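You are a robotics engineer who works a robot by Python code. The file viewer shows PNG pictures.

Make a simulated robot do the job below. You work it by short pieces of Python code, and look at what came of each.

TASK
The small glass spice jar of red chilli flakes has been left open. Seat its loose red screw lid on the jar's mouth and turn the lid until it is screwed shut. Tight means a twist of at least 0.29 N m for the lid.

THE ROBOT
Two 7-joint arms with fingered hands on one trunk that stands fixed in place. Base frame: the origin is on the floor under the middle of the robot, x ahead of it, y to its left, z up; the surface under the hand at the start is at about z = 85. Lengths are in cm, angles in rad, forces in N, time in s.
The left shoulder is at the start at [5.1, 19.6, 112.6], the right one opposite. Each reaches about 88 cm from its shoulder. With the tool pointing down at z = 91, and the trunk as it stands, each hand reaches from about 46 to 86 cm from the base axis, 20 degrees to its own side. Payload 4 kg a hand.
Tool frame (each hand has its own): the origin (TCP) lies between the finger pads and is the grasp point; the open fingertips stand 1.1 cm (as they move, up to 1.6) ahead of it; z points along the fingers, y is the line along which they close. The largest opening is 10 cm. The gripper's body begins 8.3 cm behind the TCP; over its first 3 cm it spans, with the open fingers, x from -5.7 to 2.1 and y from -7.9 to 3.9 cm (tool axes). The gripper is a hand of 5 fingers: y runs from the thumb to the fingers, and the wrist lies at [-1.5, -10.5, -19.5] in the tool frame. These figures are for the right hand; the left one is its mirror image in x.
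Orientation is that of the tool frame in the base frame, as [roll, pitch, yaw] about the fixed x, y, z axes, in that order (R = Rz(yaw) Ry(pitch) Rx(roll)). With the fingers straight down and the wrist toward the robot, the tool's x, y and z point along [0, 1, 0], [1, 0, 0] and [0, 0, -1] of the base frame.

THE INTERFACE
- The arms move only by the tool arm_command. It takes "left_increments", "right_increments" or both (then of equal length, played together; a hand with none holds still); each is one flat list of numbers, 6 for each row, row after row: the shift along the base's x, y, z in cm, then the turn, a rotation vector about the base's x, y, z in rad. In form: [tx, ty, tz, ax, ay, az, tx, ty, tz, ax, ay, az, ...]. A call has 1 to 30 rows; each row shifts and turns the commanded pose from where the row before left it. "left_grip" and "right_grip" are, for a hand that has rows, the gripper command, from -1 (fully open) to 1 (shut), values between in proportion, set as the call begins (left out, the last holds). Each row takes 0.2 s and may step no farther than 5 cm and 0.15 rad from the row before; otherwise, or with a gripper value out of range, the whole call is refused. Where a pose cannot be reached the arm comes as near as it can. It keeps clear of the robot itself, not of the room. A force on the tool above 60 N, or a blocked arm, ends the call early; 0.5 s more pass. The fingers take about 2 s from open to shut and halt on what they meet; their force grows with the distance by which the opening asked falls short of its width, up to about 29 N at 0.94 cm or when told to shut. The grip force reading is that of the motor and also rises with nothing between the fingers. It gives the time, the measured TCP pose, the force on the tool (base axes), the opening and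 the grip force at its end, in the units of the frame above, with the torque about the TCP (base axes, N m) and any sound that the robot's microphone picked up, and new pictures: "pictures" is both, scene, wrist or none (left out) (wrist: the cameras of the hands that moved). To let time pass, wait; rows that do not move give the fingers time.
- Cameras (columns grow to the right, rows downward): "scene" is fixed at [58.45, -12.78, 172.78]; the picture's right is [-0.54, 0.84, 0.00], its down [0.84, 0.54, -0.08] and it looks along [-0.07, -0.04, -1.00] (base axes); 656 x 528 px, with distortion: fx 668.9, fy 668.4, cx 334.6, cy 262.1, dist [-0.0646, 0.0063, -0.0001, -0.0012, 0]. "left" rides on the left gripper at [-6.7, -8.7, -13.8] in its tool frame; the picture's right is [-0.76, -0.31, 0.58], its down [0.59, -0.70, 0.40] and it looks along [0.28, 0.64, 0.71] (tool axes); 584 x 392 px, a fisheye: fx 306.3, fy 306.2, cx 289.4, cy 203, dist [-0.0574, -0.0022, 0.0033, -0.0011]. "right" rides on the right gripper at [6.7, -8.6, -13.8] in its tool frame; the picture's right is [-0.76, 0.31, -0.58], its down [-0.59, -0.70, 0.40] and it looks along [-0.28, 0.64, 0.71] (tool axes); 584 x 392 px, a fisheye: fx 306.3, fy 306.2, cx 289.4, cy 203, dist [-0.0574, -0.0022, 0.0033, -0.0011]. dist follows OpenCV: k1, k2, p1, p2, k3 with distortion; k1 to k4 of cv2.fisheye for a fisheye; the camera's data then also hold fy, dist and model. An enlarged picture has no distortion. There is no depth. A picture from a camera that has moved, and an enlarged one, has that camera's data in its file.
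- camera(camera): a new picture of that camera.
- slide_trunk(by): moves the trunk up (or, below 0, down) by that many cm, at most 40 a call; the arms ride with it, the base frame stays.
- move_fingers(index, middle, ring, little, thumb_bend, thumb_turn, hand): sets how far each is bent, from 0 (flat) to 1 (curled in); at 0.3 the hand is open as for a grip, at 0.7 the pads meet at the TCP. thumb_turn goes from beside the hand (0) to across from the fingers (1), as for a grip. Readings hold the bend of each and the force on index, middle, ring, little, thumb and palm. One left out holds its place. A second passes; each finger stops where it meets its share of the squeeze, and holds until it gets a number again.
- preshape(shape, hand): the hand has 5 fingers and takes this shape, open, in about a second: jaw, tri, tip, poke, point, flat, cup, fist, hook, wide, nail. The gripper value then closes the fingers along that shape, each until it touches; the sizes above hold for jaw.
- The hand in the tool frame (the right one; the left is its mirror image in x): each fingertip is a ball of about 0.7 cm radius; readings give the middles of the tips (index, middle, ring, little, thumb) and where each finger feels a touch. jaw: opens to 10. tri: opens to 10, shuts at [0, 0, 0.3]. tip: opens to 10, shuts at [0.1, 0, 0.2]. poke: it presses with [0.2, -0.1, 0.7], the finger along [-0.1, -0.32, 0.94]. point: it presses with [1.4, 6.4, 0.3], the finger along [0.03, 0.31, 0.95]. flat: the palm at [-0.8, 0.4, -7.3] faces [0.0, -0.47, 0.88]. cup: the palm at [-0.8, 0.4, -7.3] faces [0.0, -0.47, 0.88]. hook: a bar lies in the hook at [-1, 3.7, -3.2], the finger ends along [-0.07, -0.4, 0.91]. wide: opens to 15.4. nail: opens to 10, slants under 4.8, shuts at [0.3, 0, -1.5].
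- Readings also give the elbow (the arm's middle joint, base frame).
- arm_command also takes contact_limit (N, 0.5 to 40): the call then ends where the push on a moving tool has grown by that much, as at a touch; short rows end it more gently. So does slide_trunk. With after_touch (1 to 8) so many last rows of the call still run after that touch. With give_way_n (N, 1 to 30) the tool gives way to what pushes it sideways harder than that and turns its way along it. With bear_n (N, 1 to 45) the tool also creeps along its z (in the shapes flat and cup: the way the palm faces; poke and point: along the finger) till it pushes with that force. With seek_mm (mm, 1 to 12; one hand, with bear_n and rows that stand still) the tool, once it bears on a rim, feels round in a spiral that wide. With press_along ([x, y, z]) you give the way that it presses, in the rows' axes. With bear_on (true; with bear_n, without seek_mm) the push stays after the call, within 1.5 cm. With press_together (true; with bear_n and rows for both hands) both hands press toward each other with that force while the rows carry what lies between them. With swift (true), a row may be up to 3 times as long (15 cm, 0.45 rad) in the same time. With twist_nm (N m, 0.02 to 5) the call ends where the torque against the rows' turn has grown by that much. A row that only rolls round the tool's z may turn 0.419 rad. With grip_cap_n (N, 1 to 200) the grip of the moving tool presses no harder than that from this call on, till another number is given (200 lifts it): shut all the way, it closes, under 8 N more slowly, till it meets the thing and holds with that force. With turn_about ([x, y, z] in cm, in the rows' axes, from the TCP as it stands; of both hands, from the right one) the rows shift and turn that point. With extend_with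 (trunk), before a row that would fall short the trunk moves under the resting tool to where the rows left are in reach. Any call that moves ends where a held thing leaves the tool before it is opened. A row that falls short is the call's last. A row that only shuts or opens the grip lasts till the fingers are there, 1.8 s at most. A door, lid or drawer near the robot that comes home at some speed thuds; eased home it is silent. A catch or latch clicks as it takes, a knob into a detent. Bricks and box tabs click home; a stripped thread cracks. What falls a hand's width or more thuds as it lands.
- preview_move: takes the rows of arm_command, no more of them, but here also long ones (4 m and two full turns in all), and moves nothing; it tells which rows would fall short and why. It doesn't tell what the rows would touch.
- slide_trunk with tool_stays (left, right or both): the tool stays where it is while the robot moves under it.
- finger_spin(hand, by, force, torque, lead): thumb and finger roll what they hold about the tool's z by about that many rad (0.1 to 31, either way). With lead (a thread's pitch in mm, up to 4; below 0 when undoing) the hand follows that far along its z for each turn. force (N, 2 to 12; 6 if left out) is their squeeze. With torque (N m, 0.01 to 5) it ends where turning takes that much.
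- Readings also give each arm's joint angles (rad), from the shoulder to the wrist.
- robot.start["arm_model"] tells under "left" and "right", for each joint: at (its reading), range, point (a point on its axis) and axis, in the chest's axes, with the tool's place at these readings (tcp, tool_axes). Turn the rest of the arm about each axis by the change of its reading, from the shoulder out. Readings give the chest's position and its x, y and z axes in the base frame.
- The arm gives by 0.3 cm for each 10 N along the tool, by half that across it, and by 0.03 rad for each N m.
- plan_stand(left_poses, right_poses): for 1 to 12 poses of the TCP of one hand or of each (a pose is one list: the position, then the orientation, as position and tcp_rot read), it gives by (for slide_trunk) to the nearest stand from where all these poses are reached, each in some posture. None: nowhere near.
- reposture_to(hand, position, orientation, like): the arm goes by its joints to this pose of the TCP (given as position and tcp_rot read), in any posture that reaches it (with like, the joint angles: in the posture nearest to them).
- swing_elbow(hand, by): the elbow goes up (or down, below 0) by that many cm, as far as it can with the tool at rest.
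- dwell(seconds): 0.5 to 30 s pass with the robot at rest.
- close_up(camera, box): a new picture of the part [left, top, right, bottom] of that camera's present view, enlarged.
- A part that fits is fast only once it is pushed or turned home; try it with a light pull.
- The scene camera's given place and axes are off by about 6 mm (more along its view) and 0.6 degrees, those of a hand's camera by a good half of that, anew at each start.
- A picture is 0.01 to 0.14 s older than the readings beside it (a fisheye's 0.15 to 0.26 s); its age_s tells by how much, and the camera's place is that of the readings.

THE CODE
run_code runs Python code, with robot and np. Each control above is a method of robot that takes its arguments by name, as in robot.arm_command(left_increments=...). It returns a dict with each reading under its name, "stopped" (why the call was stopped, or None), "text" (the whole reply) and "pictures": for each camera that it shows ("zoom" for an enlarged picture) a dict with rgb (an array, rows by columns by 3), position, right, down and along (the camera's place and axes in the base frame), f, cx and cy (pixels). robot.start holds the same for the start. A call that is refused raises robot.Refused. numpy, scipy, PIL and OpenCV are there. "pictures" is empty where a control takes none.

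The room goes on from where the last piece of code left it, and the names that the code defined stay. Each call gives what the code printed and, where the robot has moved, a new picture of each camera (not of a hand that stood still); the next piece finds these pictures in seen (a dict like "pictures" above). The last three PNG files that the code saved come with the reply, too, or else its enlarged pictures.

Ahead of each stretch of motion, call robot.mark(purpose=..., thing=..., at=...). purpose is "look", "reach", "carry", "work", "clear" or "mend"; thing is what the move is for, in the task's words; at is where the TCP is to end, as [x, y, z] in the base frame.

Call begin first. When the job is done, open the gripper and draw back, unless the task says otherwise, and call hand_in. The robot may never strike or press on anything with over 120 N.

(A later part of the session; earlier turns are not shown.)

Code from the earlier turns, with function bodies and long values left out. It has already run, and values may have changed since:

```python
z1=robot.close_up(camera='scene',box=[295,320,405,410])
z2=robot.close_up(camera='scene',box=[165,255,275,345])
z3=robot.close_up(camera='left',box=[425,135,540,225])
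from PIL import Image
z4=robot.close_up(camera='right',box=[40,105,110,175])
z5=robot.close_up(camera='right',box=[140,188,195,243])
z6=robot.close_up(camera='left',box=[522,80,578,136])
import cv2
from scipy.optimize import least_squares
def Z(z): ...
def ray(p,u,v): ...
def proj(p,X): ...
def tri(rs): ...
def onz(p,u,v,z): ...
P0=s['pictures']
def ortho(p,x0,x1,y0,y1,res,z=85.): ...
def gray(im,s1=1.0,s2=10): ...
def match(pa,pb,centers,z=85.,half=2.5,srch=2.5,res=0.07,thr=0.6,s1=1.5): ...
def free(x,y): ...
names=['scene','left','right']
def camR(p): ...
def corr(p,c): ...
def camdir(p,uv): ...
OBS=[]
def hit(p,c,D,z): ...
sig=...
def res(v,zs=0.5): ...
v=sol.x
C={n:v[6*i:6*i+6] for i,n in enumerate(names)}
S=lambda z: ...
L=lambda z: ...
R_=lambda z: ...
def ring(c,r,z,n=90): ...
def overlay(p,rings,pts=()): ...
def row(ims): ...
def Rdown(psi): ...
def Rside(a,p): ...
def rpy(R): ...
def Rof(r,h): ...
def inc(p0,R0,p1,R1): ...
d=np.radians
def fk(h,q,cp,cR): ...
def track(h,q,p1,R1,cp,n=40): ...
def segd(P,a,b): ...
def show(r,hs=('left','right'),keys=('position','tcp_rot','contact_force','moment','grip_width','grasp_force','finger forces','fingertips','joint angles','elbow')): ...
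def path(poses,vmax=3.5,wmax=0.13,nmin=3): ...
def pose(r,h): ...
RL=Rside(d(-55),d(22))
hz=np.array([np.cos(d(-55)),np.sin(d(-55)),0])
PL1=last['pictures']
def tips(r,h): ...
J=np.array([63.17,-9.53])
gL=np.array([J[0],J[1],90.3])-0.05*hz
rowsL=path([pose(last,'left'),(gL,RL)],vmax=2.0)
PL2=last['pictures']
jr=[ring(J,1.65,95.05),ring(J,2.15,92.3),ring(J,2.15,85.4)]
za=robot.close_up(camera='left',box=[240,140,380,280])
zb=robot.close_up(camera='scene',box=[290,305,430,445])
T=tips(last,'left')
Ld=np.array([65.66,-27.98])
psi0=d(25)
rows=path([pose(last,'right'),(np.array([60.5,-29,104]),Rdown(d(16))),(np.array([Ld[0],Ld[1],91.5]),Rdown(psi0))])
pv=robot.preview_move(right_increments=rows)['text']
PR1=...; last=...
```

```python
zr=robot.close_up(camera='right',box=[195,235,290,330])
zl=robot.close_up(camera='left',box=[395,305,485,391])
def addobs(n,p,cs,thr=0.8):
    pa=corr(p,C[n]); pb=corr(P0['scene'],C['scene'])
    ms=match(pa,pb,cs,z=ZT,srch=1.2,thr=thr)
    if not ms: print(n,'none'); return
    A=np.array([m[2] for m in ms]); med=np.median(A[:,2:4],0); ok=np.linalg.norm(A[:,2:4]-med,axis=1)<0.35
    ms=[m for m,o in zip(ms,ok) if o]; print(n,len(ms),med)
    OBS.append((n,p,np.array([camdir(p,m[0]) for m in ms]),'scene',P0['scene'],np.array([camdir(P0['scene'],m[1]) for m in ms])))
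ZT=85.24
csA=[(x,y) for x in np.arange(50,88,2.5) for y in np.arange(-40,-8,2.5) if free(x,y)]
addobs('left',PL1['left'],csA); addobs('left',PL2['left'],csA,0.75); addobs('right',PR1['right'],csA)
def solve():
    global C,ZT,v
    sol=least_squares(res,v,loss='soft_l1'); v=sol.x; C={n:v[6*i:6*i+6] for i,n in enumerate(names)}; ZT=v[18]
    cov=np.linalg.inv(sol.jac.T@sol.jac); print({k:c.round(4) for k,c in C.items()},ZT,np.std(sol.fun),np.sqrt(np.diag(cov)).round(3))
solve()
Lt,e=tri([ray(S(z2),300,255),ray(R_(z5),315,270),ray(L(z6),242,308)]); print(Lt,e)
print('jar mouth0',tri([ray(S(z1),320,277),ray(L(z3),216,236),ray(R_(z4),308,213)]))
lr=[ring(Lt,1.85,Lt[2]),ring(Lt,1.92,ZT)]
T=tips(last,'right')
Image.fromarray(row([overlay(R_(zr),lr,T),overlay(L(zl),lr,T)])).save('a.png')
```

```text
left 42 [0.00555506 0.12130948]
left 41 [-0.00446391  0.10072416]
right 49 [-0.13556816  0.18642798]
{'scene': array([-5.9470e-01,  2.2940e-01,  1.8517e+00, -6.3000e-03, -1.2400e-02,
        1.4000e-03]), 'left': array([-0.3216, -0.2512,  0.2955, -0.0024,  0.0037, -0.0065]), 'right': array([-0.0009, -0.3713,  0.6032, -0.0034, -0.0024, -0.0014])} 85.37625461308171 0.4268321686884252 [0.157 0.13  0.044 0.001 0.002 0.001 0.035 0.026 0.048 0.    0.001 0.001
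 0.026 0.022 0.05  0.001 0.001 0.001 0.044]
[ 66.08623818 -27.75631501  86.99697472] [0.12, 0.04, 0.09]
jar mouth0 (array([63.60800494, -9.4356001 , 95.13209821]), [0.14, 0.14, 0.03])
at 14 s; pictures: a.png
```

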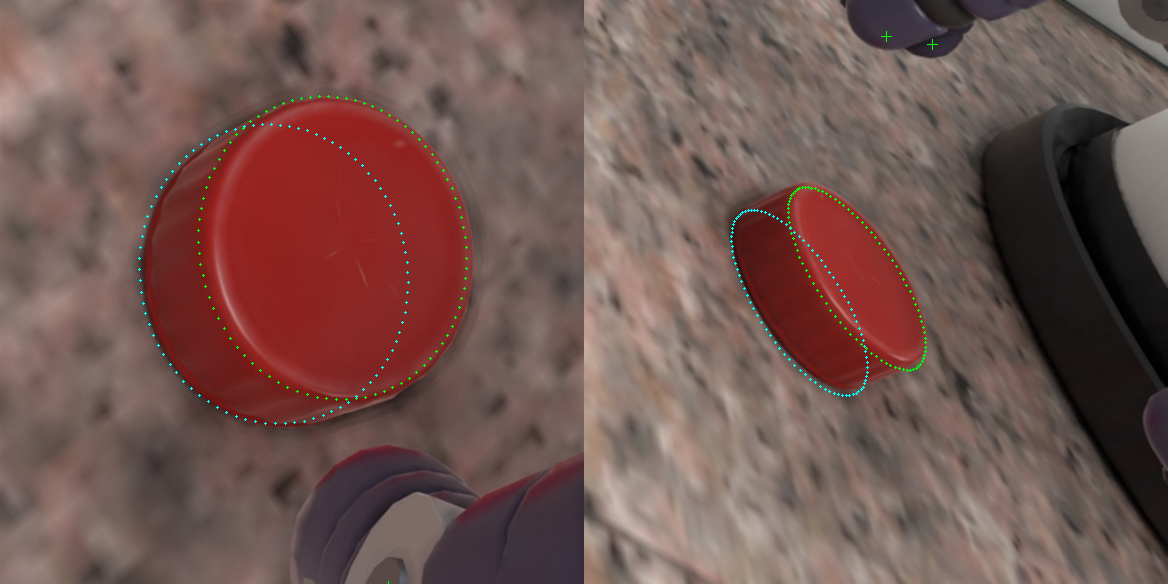

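```python
views=[]
def vid(p):
    for i,q in enumerate(views):
        if q is p: return i
    views.append(p); return len(views)-1
def solve2(extra=None):
    global C,ZT,CV
    O=[(a,vid(pa),Da,b,vid(pb),Db) for a,pa,Da,b,pb,Db in OBS]
    nv=len(views); vs=np.array([.05]*3+[.002]*3)
    def f(v):
        Cc={n:v[6*i:6*i+6] for i,n in enumerate(names)}; z=v[18]; V=v[19:].reshape(nv,6); r=[]
        for a,ia,Da,b,ib,Db in O:
            ca=Cc[a]+(V[ia] if a!='scene' else 0); cb=Cc[b]+(V[ib] if b!='scene' else 0)
            X=hit(views[ib],cb,Db,z); q=corr(views[ia],ca); D=(X-q['position'])@camR(q); D/=np.linalg.norm(D,axis=1)[:,None]
            r.append(((D-Da)/0.0015).ravel())
        for n in names: r.append(Cc[n]/sig[n])
        r.append([(z-85)/0.4]); r.append((V/vs).ravel())
        if extra: r.append(extra(Cc,z))
        return np.concatenate(r)
    sol=least_squares(f,np.r_[np.zeros(18),85.2,np.zeros(6*nv)]); v=sol.x
    C={n:v[6*i:6*i+6] for i,n in enumerate(names)}; ZT=v[18]; CV=v[19:].reshape(nv,6)
    cov=np.linalg.inv(sol.jac.T@sol.jac); print({k:c.round(4) for k,c in C.items()},ZT,np.std(sol.fun),np.sqrt(np.diag(cov))[:19].round(3)); print(CV.round(3))
solve2()
Lt,e=tri([ray(S(z2),300,255),ray(R_(z5),315,270),ray(L(z6),242,308)]); print(Lt,e)
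print(tri([ray(R_(zr),340,248),ray(L(zl),272,276)]))
print('jar mouth0',tri([ray(S(z1),320,277),ray(L(z3),216,236),ray(R_(z4),308,213)]))
zt1=robot.close_up(camera='right',box=[265,175,345,255])
zt2=robot.close_up(camera='right',box=[220,295,300,375])
zt3=robot.close_up(camera='left',box=[420,250,530,380])
tr=[ring(t,0.001,t[2],2) for t in T]
def balls(p,T,r=0.7):
    out=[]
    for t in T:
        n=t-p['position']; n/=np.linalg.norm(n); a=np.cross(n,[0,0,1.]); a/=np.linalg.norm(a); b=np.cross(n,a); th=np.linspace(0,2*np.pi,40)
        out.append(t+r*(np.outer(np.cos(th),a)+np.outer(np.sin(th),b)))
    return out
Image.fromarray(row([overlay(p,balls(p,T[[0,1,4]]),T) for p in (R_(zt1),R_(zt2),L(zt3))])).save('a.png')
```

```text
{'scene': array([-0.3973, -0.0699,  1.671 , -0.0053, -0.0137,  0.0026]), 'left': array([-0.2005, -0.0911, -0.0525, -0.0015,  0.0041, -0.0051]), 'right': array([-0.0081, -0.1192,  0.25  , -0.003 , -0.0011, -0.0006])} 85.51154369001247 0.19255529423702022 [0.226 0.205 0.179 0.002 0.003 0.002 0.083 0.073 0.116 0.001 0.002 0.002
 0.087 0.094 0.115 0.002 0.002 0.002 0.119]
[[-0.015 -0.009  0.007  0.     0.    -0.002]
 [-0.    -0.    -0.    -0.    -0.     0.   ]
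 [ 0.053  0.022 -0.007 -0.001  0.    -0.   ]
 [ 0.007  0.006 -0.004 -0.     0.    -0.   ]
 [-0.004 -0.002 -0.006 -0.     0.001  0.   ]
 [-0.054 -0.03   0.023  0.    -0.001  0.   ]]
[ 65.71418067 -27.86763875  87.13434885] [0.1, 0.04, 0.13]
(array([ 65.79160256, -28.05624616,  87.02383433]), [0.01, 0.01])
jar mouth0 (array([63.24040637, -9.53501495, 95.29849312]), [0.14, 0.17, 0.04])
at 14 s; pictures: a.png
```

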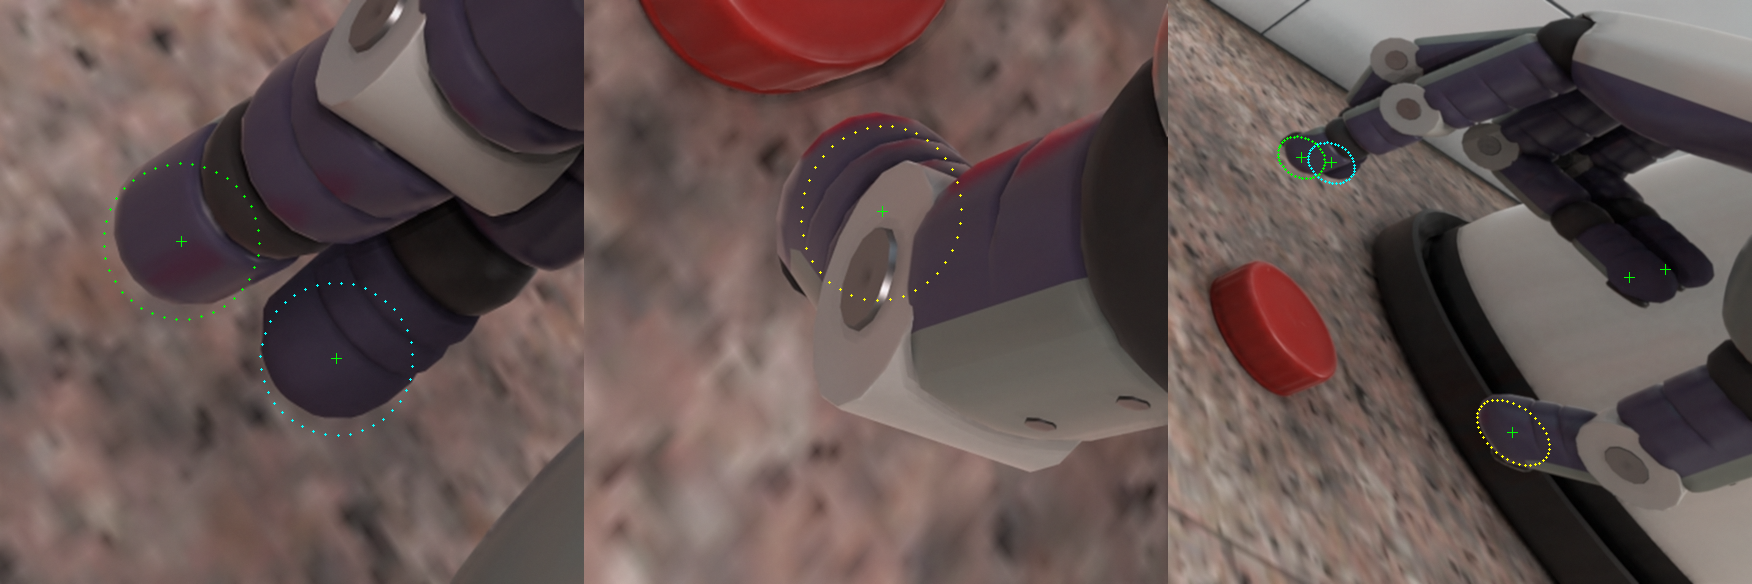

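```python
gR=np.array([65.84,-27.98,86.72])
robot.mark(purpose='reach',thing='red screw lid',at=[float(x) for x in gR])
rows=path([pose(last,'right'),(gR,Rdown(psi0))],vmax=1.5)
last=robot.arm_command(right_increments=rows,right_grip=-0.15,contact_limit=4,pictures='wrist'); show(last,('right',))
zr=robot.close_up(camera='right',box=[230,190,370,330])
zl=robot.close_up(camera='left',box=[395,300,505,391])
T=tips(last,'right'); Lt=np.array([65.78,-28.0,87.05]); lr=[ring(Lt,1.85,Lt[2]),ring(Lt,1.92,85.42)]
Image.fromarray(row([overlay(R_(zr),lr,T),overlay(L(zl),lr,T)])).save('a.png'); print(T)
```

```text
t 16.8 stopped None
  right position [65.69, -27.88, 87.01]
  right tcp_rot [3.141, 0.001, 2.006]
  right contact_force [-0.7, 0.0, 0.0]
  right moment [0.01, 0.01, 0.04]
  right grip_width 5.86
  right grasp_force 0.0
  right finger forces [0.1, 0.0, 0.0, 0.0, 0.1, 0.1]
  right fingertips [[0.87, 3.62, 0.37], [-0.94, 3.6, 0.4], [-2.36, -1.74, -4.13], [-3.44, -1.61, -4.87], [-0.03, -3.65, 0.36]]
  right joint angles [0.796, 0.593, -0.614, 1.117, 0.993, -0.986, -0.298]
  right elbow [24.96, -37.24, 107.08]
[[ 68.60612458 -25.56516528  86.64127565]
 [ 69.35110442 -27.21489547  86.61307382]
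 [ 65.10319946 -30.75087281  91.14132599]
 [ 65.67569417 -31.6749057   91.88248254]
 [ 62.39323228 -29.4462638   86.64786706]]
at 17 s; pictures: scene, right, a.png
```

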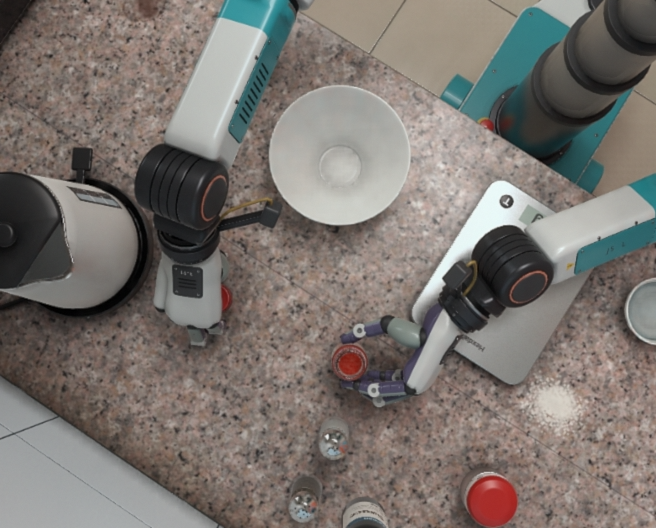

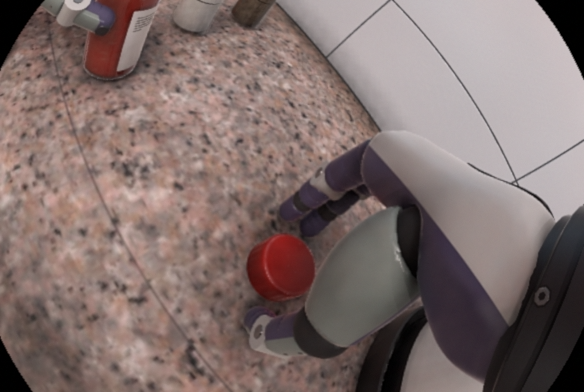

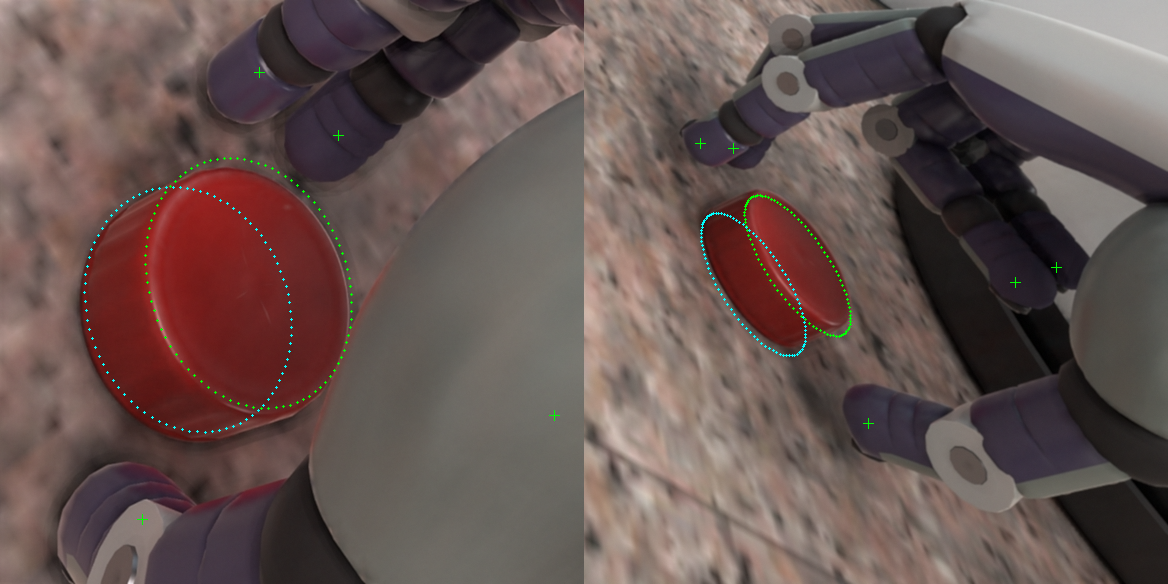

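```python
print(Z(zr)['position'],last['pictures']['right']['position'],seen['right']['position'])
dz_=Z(zr)['position']-last['pictures']['right']['position']; print(np.array(last['right_position'])+dz_)
last=robot.arm_command(right_increments=[0]*6,right_grip=1,grip_cap_n=14,pictures='wrist'); print(last['text'])
zr=robot.close_up(camera='right',box=[230,190,370,330])
zl=robot.close_up(camera='left',box=[395,300,505,391])
T=tips(last,'right')
Image.fromarray(row([overlay(R_(zr),lr,T),overlay(L(zl),lr,T)])).save('a.png'); print(T)
```

```text
[ 54.9  -25.43 100.59] [ 54.9  -25.43 100.59] [ 54.9  -25.43 100.59]
[ 65.69 -27.88  87.01]
time_s: 18.4
left_position: [63.22, -9.37, 90.35]
left_tcp_rot: [-3.138, 1.183, 2.191]
left_contact_force: [-1.1, 2.4, 3.1]
left_mean force: [-0.89, 0.25, 2.23]
left_moment: [0.04, -0.01, 0.02]
left_grip_width: 3.16
left_grasp_force: 21.5
left_shape: jaw
left_bend: [0.58, 0.57, 0.59, 0.61, 0.55, 1.0]
left_finger forces: [9.2, 7.5, 3.5, 0.1, 19.8, 0.0]
left_fingertips: [[-0.6, 2.28, 0.38], [1.02, 2.28, 0.39], [2.75, 2.05, 0.06], [4.2, 2.06, -1.05], [0.09, -2.84, 0.29]]
left_touch: [[-0.62, 1.97, 0.17], [1.09, 1.93, 0.52], [2.6, 1.6, 0.22], -, [0.02, -2.3, 0.23]]
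left_joint angles: [0.414, 0.01, -0.651, 1.381, -0.471, -0.553, 2.077]
left_elbow: [18.27, 17.98, 95.77]
right_position: [65.71, -27.87, 86.87]
right_tcp_rot: [3.141, 0.001, 2.006]
right_contact_force: [0.3, -0.8, 0.1]
right_mean force: [-0.3, -0.27, 0.18]
right_moment: [-0.02, -0.01, 0.0]
right_grip_width: 2.92
right_grasp_force: 10.0
right_shape: tri
right_bend: [0.61, 0.6, 0.95, 0.97, 0.55, 1.0]
right_finger forces: [4.4, 6.0, 0.0, 0.0, 10.0, 0.0]
right_fingertips: [[0.83, 1.94, 0.41], [-0.88, 1.92, 0.41], [-2.39, -1.72, -4.28], [-3.32, -1.7, -5.09], [0.01, -2.79, 0.27]]
right_touch: [[0.72, 1.41, 0.33], [-0.71, 1.57, 0.47], -, -, [-0.01, -2.29, 0.33]]
right_joint angles: [0.798, 0.593, -0.614, 1.117, 0.993, -0.986, -0.3]
right_elbow: [24.85, -37.36, 107.37]
right joints allow a turn about the tool's z of: [2.094, -0.698]
trunk travel left (down, up): [-46.5, 28.2]
chest position: [0.91, 0.03, 126.71]
chest axes: [[0.9995, 0.0002, -0.0313], [-0.0002, 1.0, 0.0001], [0.0313, 0.0, 0.9995]]
[[ 67.11962998 -26.29974345  86.46032002]
 [ 67.82242156 -27.85877555  86.46201817]
 [ 65.15383913 -30.75954587  91.15136774]
 [ 65.56328126 -31.59389073  91.96230905]
 [ 63.17611622 -29.03736115  86.59833668]]
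at 18 s; pictures: scene, right, a.png
```

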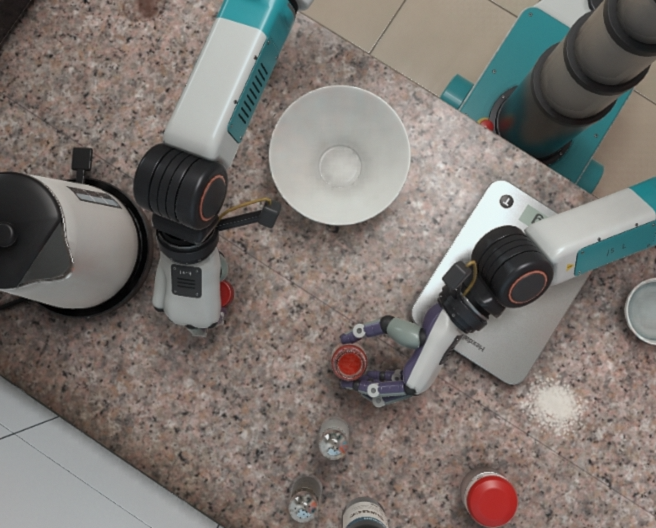

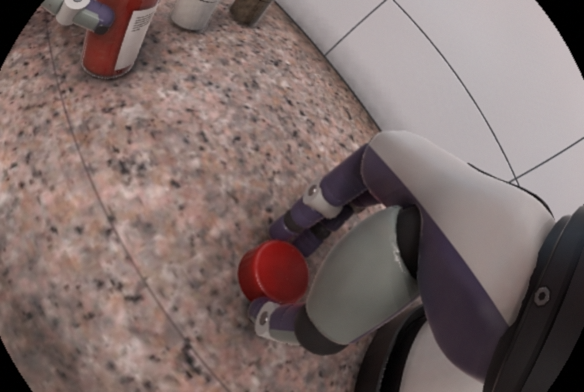

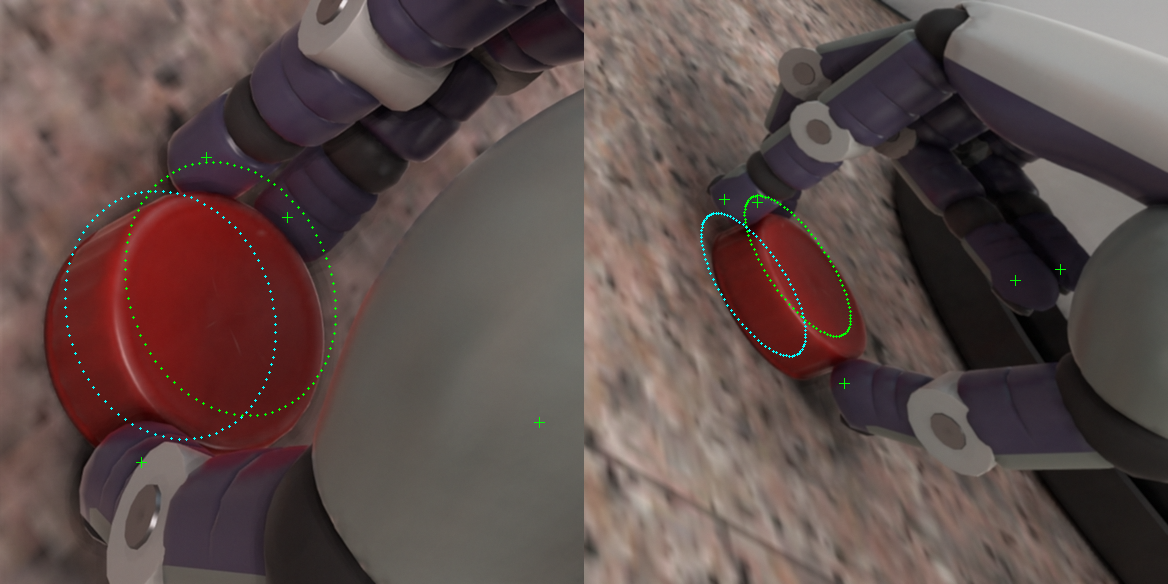

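```python
za=robot.close_up(camera='left',box=[285,165,395,275])
zb=robot.close_up(camera='scene',box=[295,320,405,410])
zc=robot.close_up(camera='right',box=[50,0,180,90])
Jm=np.array([63.12,-9.55,95.25])
jr=[ring(Jm,1.62,Jm[2]),ring(Jm,2.15,92.3),ring(Jm,2.15,85.55)]
Image.fromarray(row([overlay(L(za),jr[:1]),overlay(S(zb),jr[:1]),overlay(R_(zc),jr)])).save('a.png')
p0,R0=pose(last,'right')
for ps in (90,100,110,120):
    rows=[0,0,11,0,0,0]+inc(p0+[0,0,11],R0,[63.1,-9.2,98],Rdown(d(ps)))+[0,0,-2.5,0,0,0]+[0,0,0,0,0,-d(10)]*(ps//10+5)
    print(ps,len(rows)//6,robot.preview_move(right_increments=rows)['text'].split('\n')[0])
```

```text
90 17 every row is in reach
100 18 every row is in reach
110 19 every row is in reach
120 20 right hand would fall short: row 2, 3, 4 (row 2: the arm is stretched; short by 1.4 cm and 0.122 rad; another posture of the arm reaches the last pose; with extend_with the robot looks for a place from which the rows are in reach)
at 18 s; pictures: scene, a.png
```

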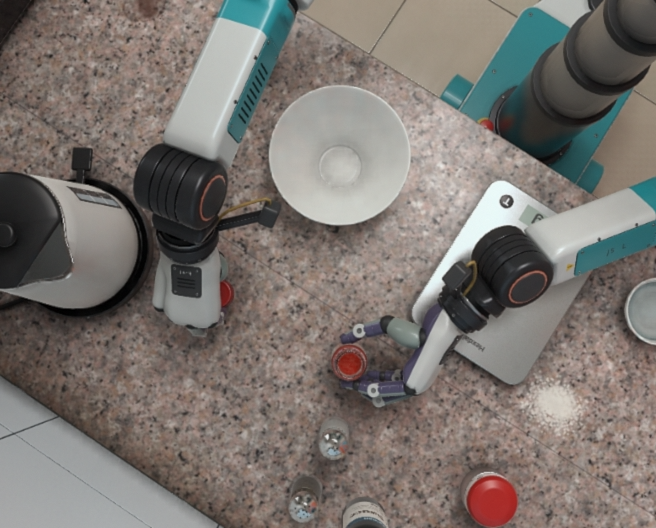

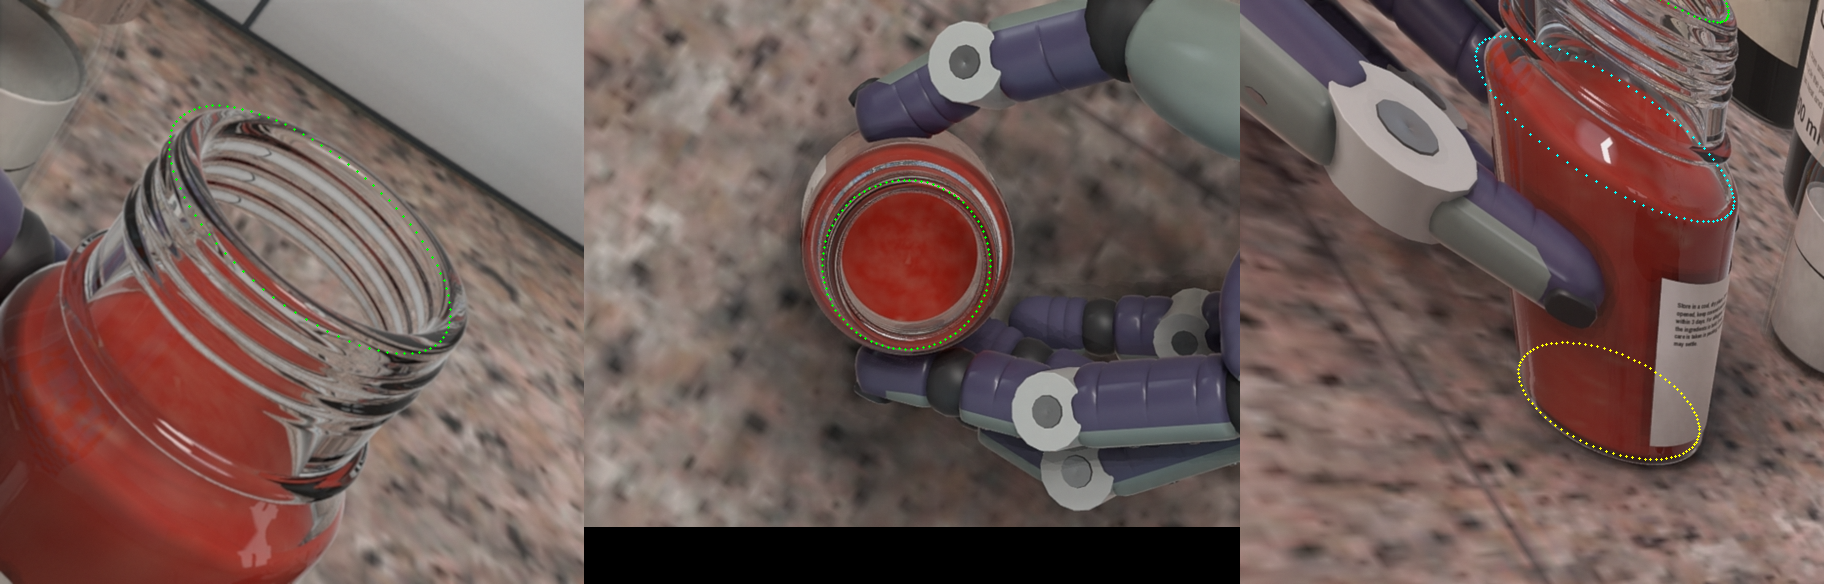

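```python
Jm=np.array([63.03,-9.58,95.2]); psi1=d(95); off=np.array([0,-0.42,0])
cmd=(np.array([65.68,-27.84,86.79]),Rdown(psi0))
def tcp_for(c,psi,z):
    p=np.array([c[0],c[1],0])-Rdown(psi)@off; p[2]=z; return p
hov=tcp_for(Jm,psi1,97.6)
robot.mark(purpose='carry',thing='red screw lid',at=[float(hov[0]),float(hov[1]),95.9])
rows=path([cmd,(cmd[0]+[0,0.3,3.5],Rdown(psi0)),(np.array([64.3,-19,98.3]),Rdown(d(60))),(hov+[0,-1.5,0.8],Rdown(d(92))),(hov,Rdown(psi1))],vmax=3.0)
pv=robot.preview_move(right_increments=rows)['text']; print(len(rows)//6,pv)
if 'every row' in pv:
    last=robot.arm_command(right_increments=rows,pictures='both'); print(last['text']); cmd=(hov,Rdown(psi1))
    za=robot.close_up(camera='left',box=[280,130,420,270])
    zr=robot.close_up(camera='right',box=[190,205,330,345])
    p,R=pose(last,'right'); lc=p+R@off
    rr=[ring(Jm,1.62,Jm[2]),ring(lc,1.92,p[2]-1.45),ring(lc,1.85,p[2]+0.2)]
    Image.fromarray(row([overlay(L(za),rr),overlay(R_(zr),rr)])).save('a.png')
    Image.fromarray(row([Z(za)['rgb'],Z(zr)['rgb']])).save('b.png')
```

```text
13 every row is in reach
right fingertips at the last pose, as now bent (base frame): [[61.9, -7.4, 97.3], [63.7, -7.2, 97.3], [65.5, -10.7, 102.0], [66.4, -10.5, 102.8], [63.2, -12.0, 97.4]]
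time_s: 21.6
left_position: [63.37, -9.54, 90.43]
left_tcp_rot: [-3.138, 1.183, 2.191]
left_contact_force: [-0.9, -0.1, 2.0]
left_moment: [0.05, 0.04, 0.02]
left_grip_width: 3.16
left_grasp_force: 22.2
left_shape: jaw
left_bend: [0.57, 0.57, 0.59, 0.61, 0.55, 1.0]
left_finger forces: [9.3, 8.5, 3.5, 0.0, 21.3, 0.1]
left_fingertips: [[-0.6, 2.28, 0.38], [1.02, 2.28, 0.39], [2.69, 2.26, -0.13], [4.2, 2.06, -1.05], [0.16, -2.85, 0.33]]
left_touch: [[-0.61, 1.86, -0.01], [1.05, 1.93, 0.54], [2.73, 1.71, 0.26], -, [0.14, -2.31, 0.25]]
left_joint angles: [0.414, 0.009, -0.651, 1.381, -0.475, -0.555, 2.077]
left_elbow: [18.2, 17.72, 95.92]
right_position: [62.93, -9.28, 97.74]
right_tcp_rot: [3.139, -0.004, -3.059]
right_contact_force: [-0.2, -0.2, -0.1]
right_moment: [0.01, 0.0, 0.03]
right_grip_width: 2.82
right_grasp_force: 9.8
right_shape: tri
right_bend: [0.62, 0.6, 1.0, 1.0, 0.55, 1.0]
right_finger forces: [5.0, 6.0, 0.1, 0.0, 10.5, 0.0]
right_fingertips: [[0.98, 1.81, 0.43], [-0.79, 1.93, 0.38], [-2.31, -1.94, -5.39], [-3.09, -1.71, -6.28], [0.1, -2.93, 0.23]]
right_touch: [[0.76, 1.36, 0.26], [-0.59, 1.4, 0.42], -, -, [0.13, -2.33, 0.33]]
right_joint angles: [1.171, 0.258, -0.73, 0.789, 1.401, -1.571, -1.321]
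right_elbow: [34.51, -26.03, 114.69]
right joints allow a turn about the tool's z of: [3.491, -0.175]
trunk travel left (down, up): [-46.5, 28.2]
chest position: [0.9, 0.02, 126.71]
chest axes: [[0.9995, -0.0016, -0.0315], [0.0016, 1.0, 0.0002], [0.0315, -0.0002, 0.9995]]
at 22 s; pictures: scene, right, a.png, b.png
```

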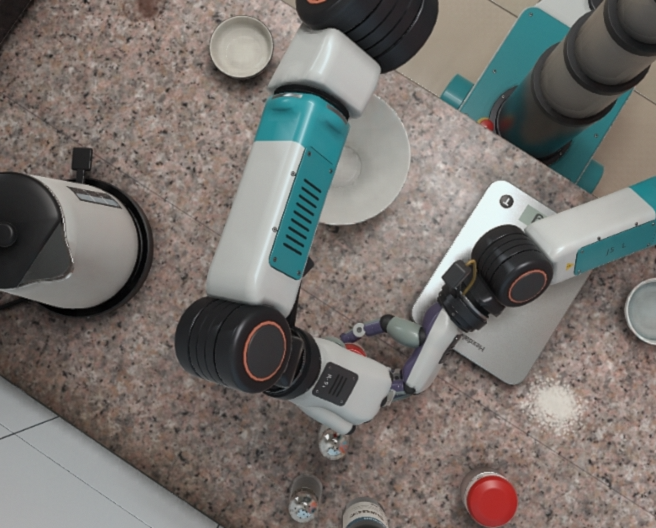

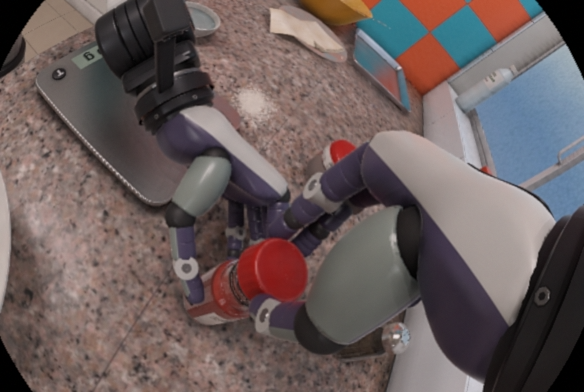

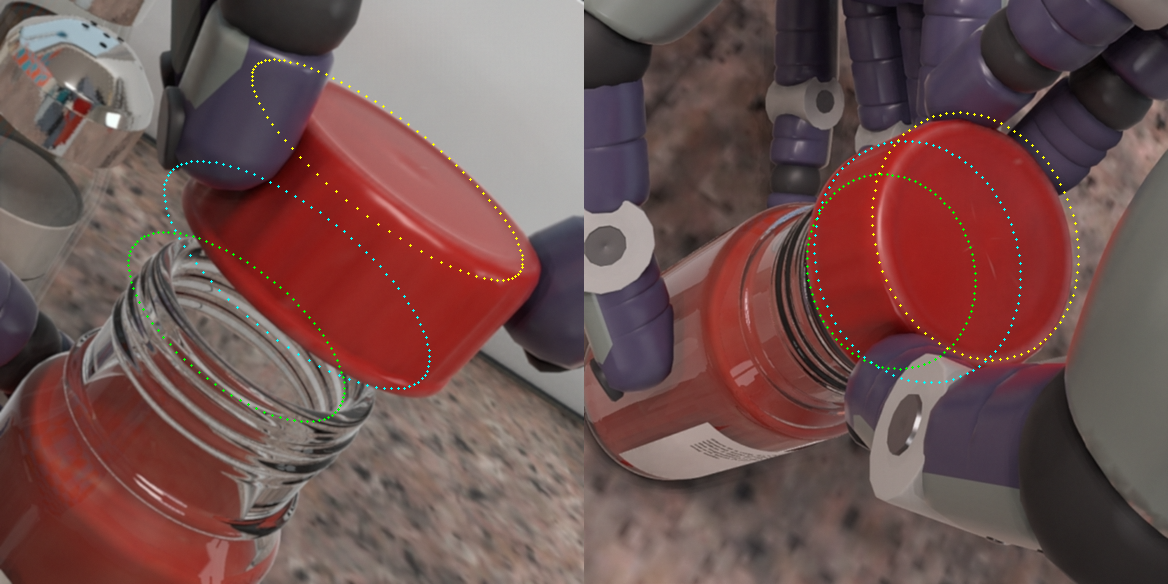

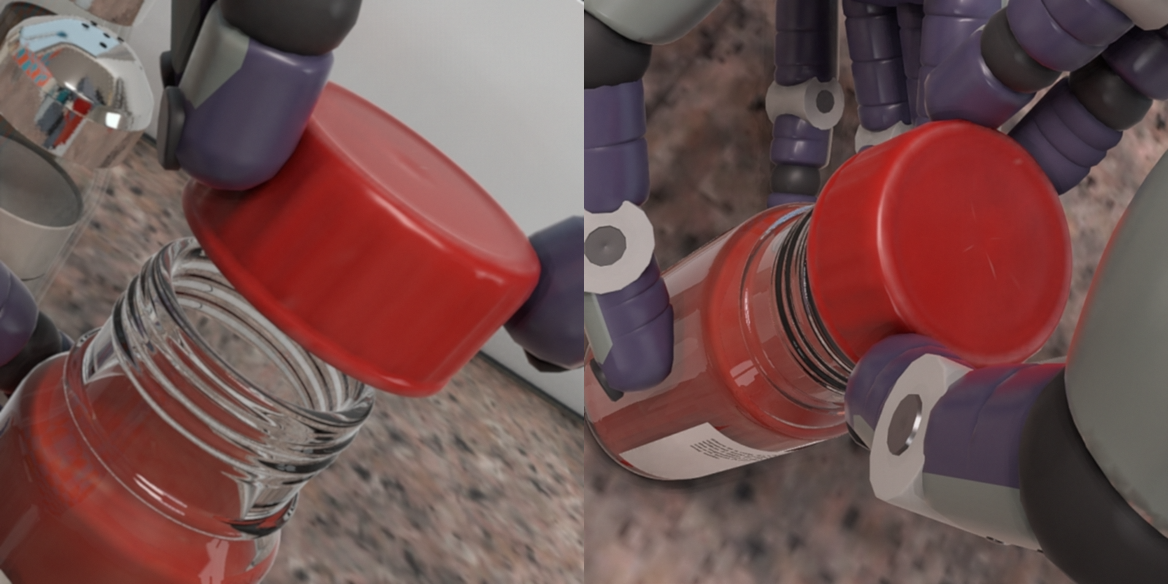

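```python
def virt(p,X,span=7.0,n=700):
    o=p['position']; a=X-o; D=np.linalg.norm(a); a/=D; r=np.cross(a,[0,0,1.]); r/=np.linalg.norm(r); dn=np.cross(a,r)
    g=(np.arange(n)-n/2)*span/n; U,V=np.meshgrid(g,g)
    Pts=X+U.ravel()[:,None]*r+V.ravel()[:,None]*dn
    uv=proj(p,Pts).reshape(n,n,2).astype(np.float32)
    q=dict(position=o,right=r,down=dn,along=a,f=D*n/span,cx=n/2,cy=n/2,rgb=cv2.remap(p['rgb'],uv[...,0],uv[...,1],cv2.INTER_CUBIC))
    return q
def grid(im,step=50):
    im=im.copy(); ov=im.copy()
    for x in range(0,im.shape[1],step): cv2.line(ov,(x,0),(x,im.shape[0]),(0,255,0) if x!=im.shape[1]//2 else (255,255,0),1)
    for y in range(0,im.shape[0],step): cv2.line(ov,(0,y),(im.shape[1],y),(0,255,0),1)
    return cv2.addWeighted(im,0.7,ov,0.3,0)
X=np.array([63.03,-9.65,95.4])
za=robot.close_up(camera='left',box=[270,120,440,290]); zr=robot.close_up(camera='right',box=[175,200,335,360])
vl=virt(L(za),X); vr=virt(R_(zr),X)
print(vl['right'],vl['along'],vl['f'],vr['right'],vr['along'],vr['f'])
Image.fromarray(grid(vl['rgb'])).save('a.png'); Image.fromarray(grid(vr['rgb'])).save('b.png')
```

```text
[-0.26855071 -0.96326555  0.        ] [ 0.86651299 -0.24157687 -0.43680186] 1466.1623779559072 [ 0.82414845 -0.56637384  0.        ] [ 0.30960595  0.45051739 -0.83736386] 1904.264925654891
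at 22 s; pictures: a.png, b.png
```

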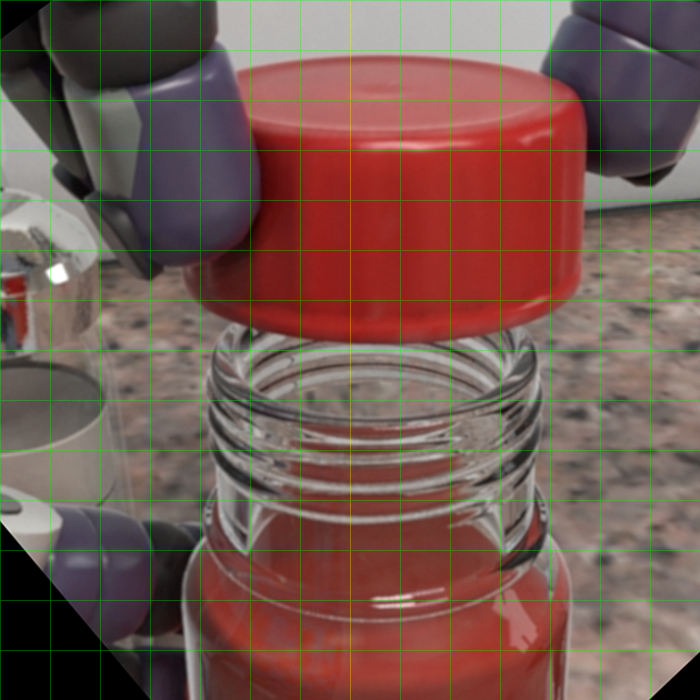

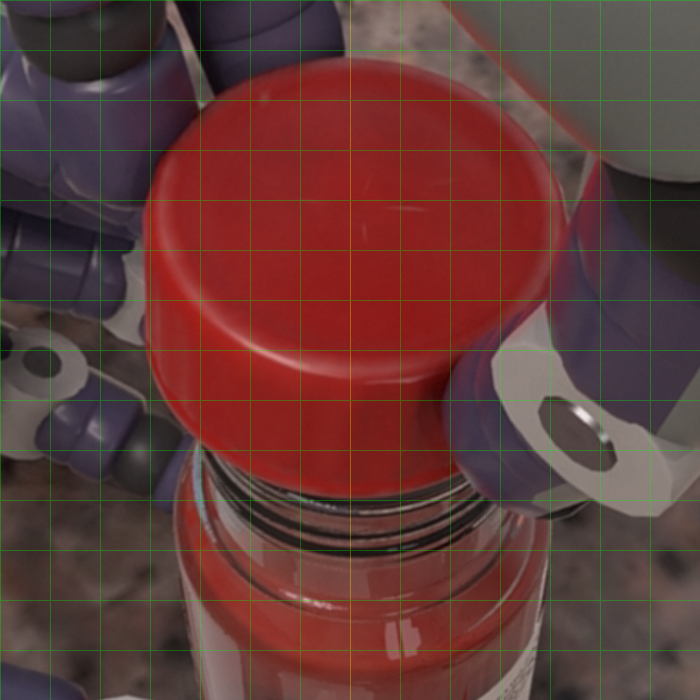

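```python
rows=[0.13,0.03,-0.5,0,0,0]+[0,0,-0.3,0,0,0]*7
last=robot.arm_command(right_increments=rows,contact_limit=3.5,pictures='both'); print(last['text'])
def views2(X=np.array([63.1,-9.75,94.8]),lb=[270,120,440,290],rb=[175,200,335,360]):
    global za,zr,vl,vr
    za=robot.close_up(camera='left',box=lb); zr=robot.close_up(camera='right',box=rb)
    vl=virt(L(za),X); vr=virt(R_(zr),X)
    Image.fromarray(grid(vl['rgb'])).save('a.png'); Image.fromarray(grid(vr['rgb'])).save('b.png')
views2()
```

```text
time_s: 23.9
left_position: [63.33, -9.4, 90.3]
left_tcp_rot: [-3.138, 1.183, 2.191]
left_contact_force: [-0.1, 0.4, 1.7]
left_moment: [0.07, 0.0, -0.01]
left_grip_width: 3.21
left_grasp_force: 22.5
left_shape: jaw
left_bend: [0.57, 0.57, 0.59, 0.61, 0.55, 1.0]
left_finger forces: [9.8, 8.1, 3.6, 0.1, 20.8, 0.1]
left_fingertips: [[-0.6, 2.28, 0.38], [1.02, 2.28, 0.39], [2.69, 2.26, -0.13], [4.2, 2.06, -1.05], [0.02, -2.79, 0.16]]
left_touch: [[-0.58, 2.0, 0.08], [1.07, 1.86, 0.46], [2.74, 1.7, 0.15], -, [-0.02, -2.3, 0.09]]
left_joint angles: [0.414, 0.01, -0.651, 1.381, -0.471, -0.553, 2.075]
left_elbow: [17.68, 18.27, 96.13]
right_position: [63.28, -9.19, 95.6]
right_tcp_rot: [3.139, -0.004, -3.057]
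right_contact_force: [0.1, 0.3, 1.2]
right_moment: [0.0, 0.0, -0.01]
right_grip_width: 2.74
right_grasp_force: 12.4
right_shape: tri
right_bend: [0.61, 0.61, 1.0, 1.0, 0.55, 1.0]
right_finger forces: [6.0, 7.2, 0.0, 0.0, 12.9, 0.0]
right_fingertips: [[0.98, 1.81, 0.43], [-0.96, 1.8, 0.47], [-2.31, -1.94, -5.39], [-3.09, -1.71, -6.28], [0.05, -2.78, 0.24]]
right_touch: [[0.84, 1.38, 0.19], [-0.71, 1.33, 0.3], -, -, [0.07, -2.27, 0.2]]
right_joint angles: [1.155, 0.243, -0.731, 0.744, 1.389, -1.543, -1.363]
right_elbow: [34.02, -25.71, 114.24]
right joints allow a turn about the tool's z of: [3.491, -0.175]
trunk travel left (down, up): [-46.5, 28.2]
chest position: [0.93, 0.04, 126.71]
chest axes: [[0.9995, -0.0002, -0.0314], [0.0002, 1.0, 0.0], [0.0314, 0.0, 0.9995]]
stopped in row 8 (right hand): the force on the tool changed by as much as was asked; the commanded pose now lies on the row's line, as far along as the tool got
at 24 s; pictures: scene, right, a.png, b.png
```

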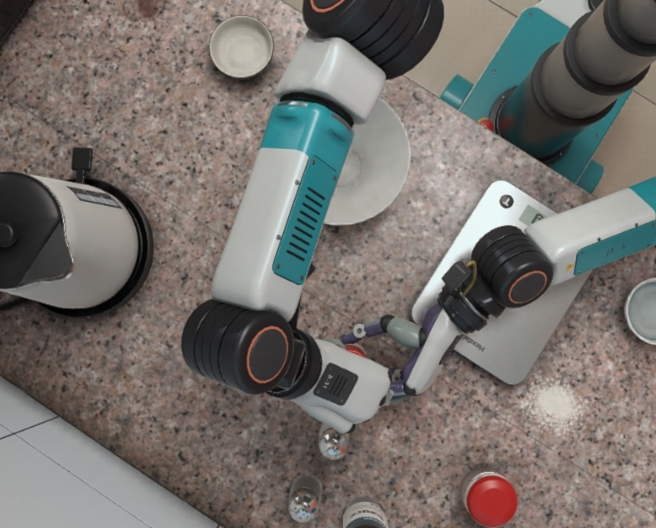

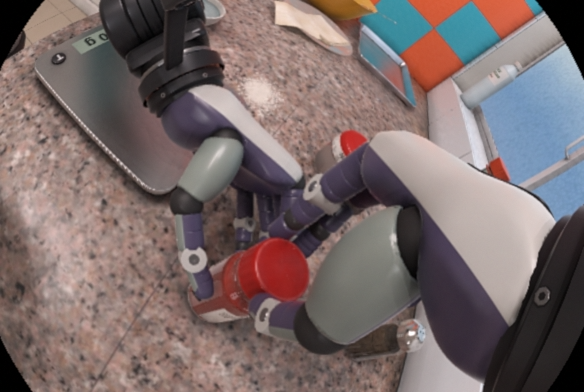

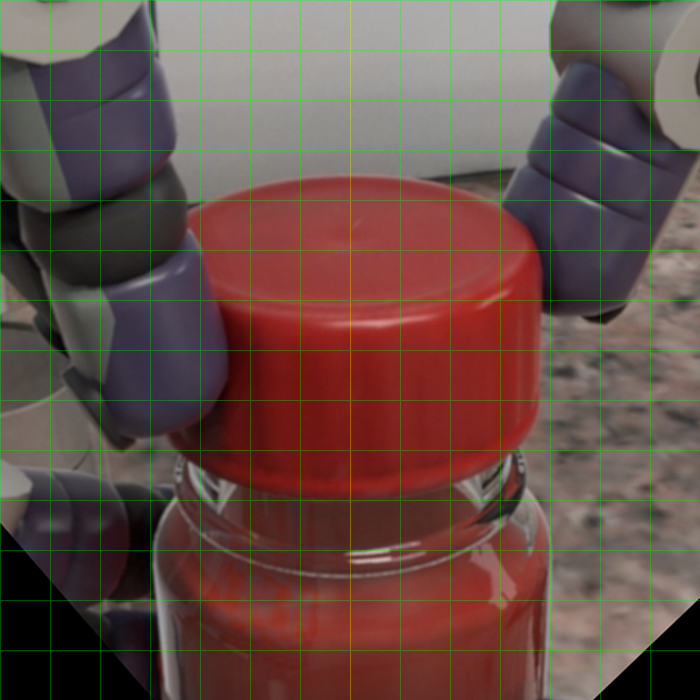

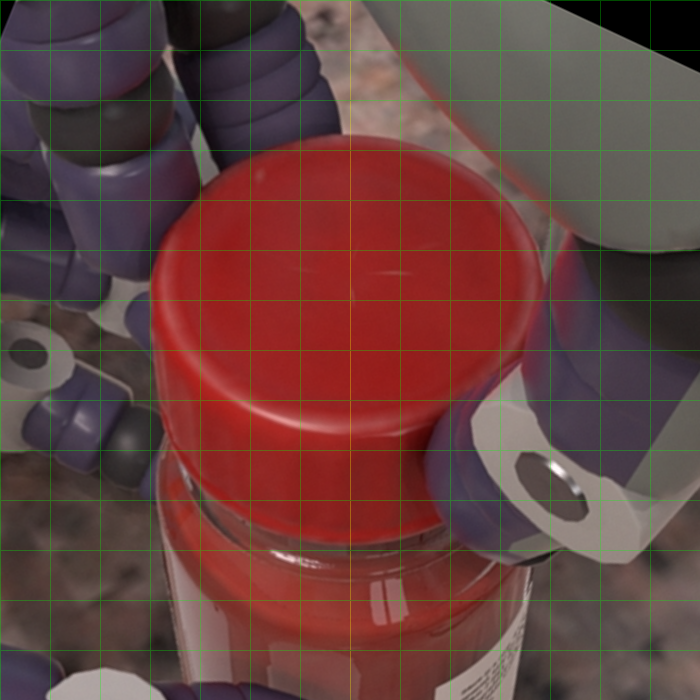

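```python
off=np.array([0.04,-0.4,0])
def turn_rows(ang,step=0.2):
    n=int(np.ceil(abs(ang)/step))+1; w=np.ones(n); w[0]=w[-1]=0.5
    return [float(x) for a in w/w.sum()*ang for x in (0,0,0,0,0,a)]
def psi_of(r): R=Rof(r,'right'); return np.arctan2(R[1,1],R[0,1])
p,R=pose(last,'right'); ta=R@off; ax=p+ta; print(ax)
robot.mark(purpose='work',thing='red screw lid',at=[float(x) for x in tcp_for(ax,d(-35),95.5)])
last=robot.arm_command(right_increments=turn_rows(-d(130)),right_grip=1,grip_cap_n=22,turn_about=[float(x) for x in ta],bear_n=4,twist_nm=0.3,pictures='both'); print(last['text'])
print(np.degrees(psi_of(last)))
views2()
```

```text
[63.27393582 -9.59194833 95.59912295]
time_s: 26.9
left_position: [63.33, -9.39, 90.3]
left_tcp_rot: [3.141, 1.183, 2.185]
left_contact_force: [0.2, -2.7, 1.6]
left_moment: [0.12, -0.05, -0.03]
left_grip_width: 3.21
left_grasp_force: 22.2
left_shape: jaw
left_bend: [0.58, 0.57, 0.59, 0.61, 0.55, 1.0]
left_finger forces: [10.6, 7.4, 3.5, 0.0, 21.5, 0.1]
left_fingertips: [[-0.6, 2.28, 0.38], [1.02, 2.28, 0.39], [2.69, 2.26, -0.13], [4.2, 2.06, -1.05], [0.02, -2.79, 0.16]]
left_touch: [[-0.55, 1.89, -0.07], [1.04, 1.89, 0.54], [2.71, 1.69, 0.19], -, [0.02, -2.31, 0.11]]
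left_joint angles: [0.414, 0.01, -0.651, 1.381, -0.471, -0.552, 2.073]
left_elbow: [17.68, 18.27, 96.13]
right_position: [63.61, -9.73, 95.27]
right_tcp_rot: [3.133, -0.006, 0.959]
right_contact_force: [-0.7, 1.3, 3.8]
right_moment: [-0.07, -0.04, 0.05]
right_grip_width: 2.39
right_grasp_force: 22.0
right_shape: tri
right_bend: [0.61, 0.62, 1.0, 1.0, 0.55, 1.0]
right_finger forces: [11.3, 11.3, 0.0, 0.1, 23.9, 0.1]
right_fingertips: [[0.85, 1.7, 0.41], [-1.0, 1.88, 0.4], [-2.31, -1.94, -5.39], [-3.09, -1.71, -6.28], [-0.04, -2.7, 0.27]]
right_touch: [[0.88, 1.43, 0.33], [-0.77, 1.37, 0.34], -, -, [-0.02, -2.3, 0.18]]
right_joint angles: [0.852, 0.157, -0.693, 1.405, -0.002, -1.723, 1.14]
right_elbow: [29.36, -22.95, 104.54]
right joints allow a turn about the tool's z of: [1.222, -2.443]
trunk travel left (down, up): [-46.5, 28.2]
chest position: [0.91, 0.04, 126.71]
chest axes: [[0.9995, 0.0003, -0.0313], [-0.0003, 1.0, 0.0], [0.0313, 0.0, 0.9995]]
-35.05630143864267
at 27 s; pictures: scene, right, a.png, b.png
```

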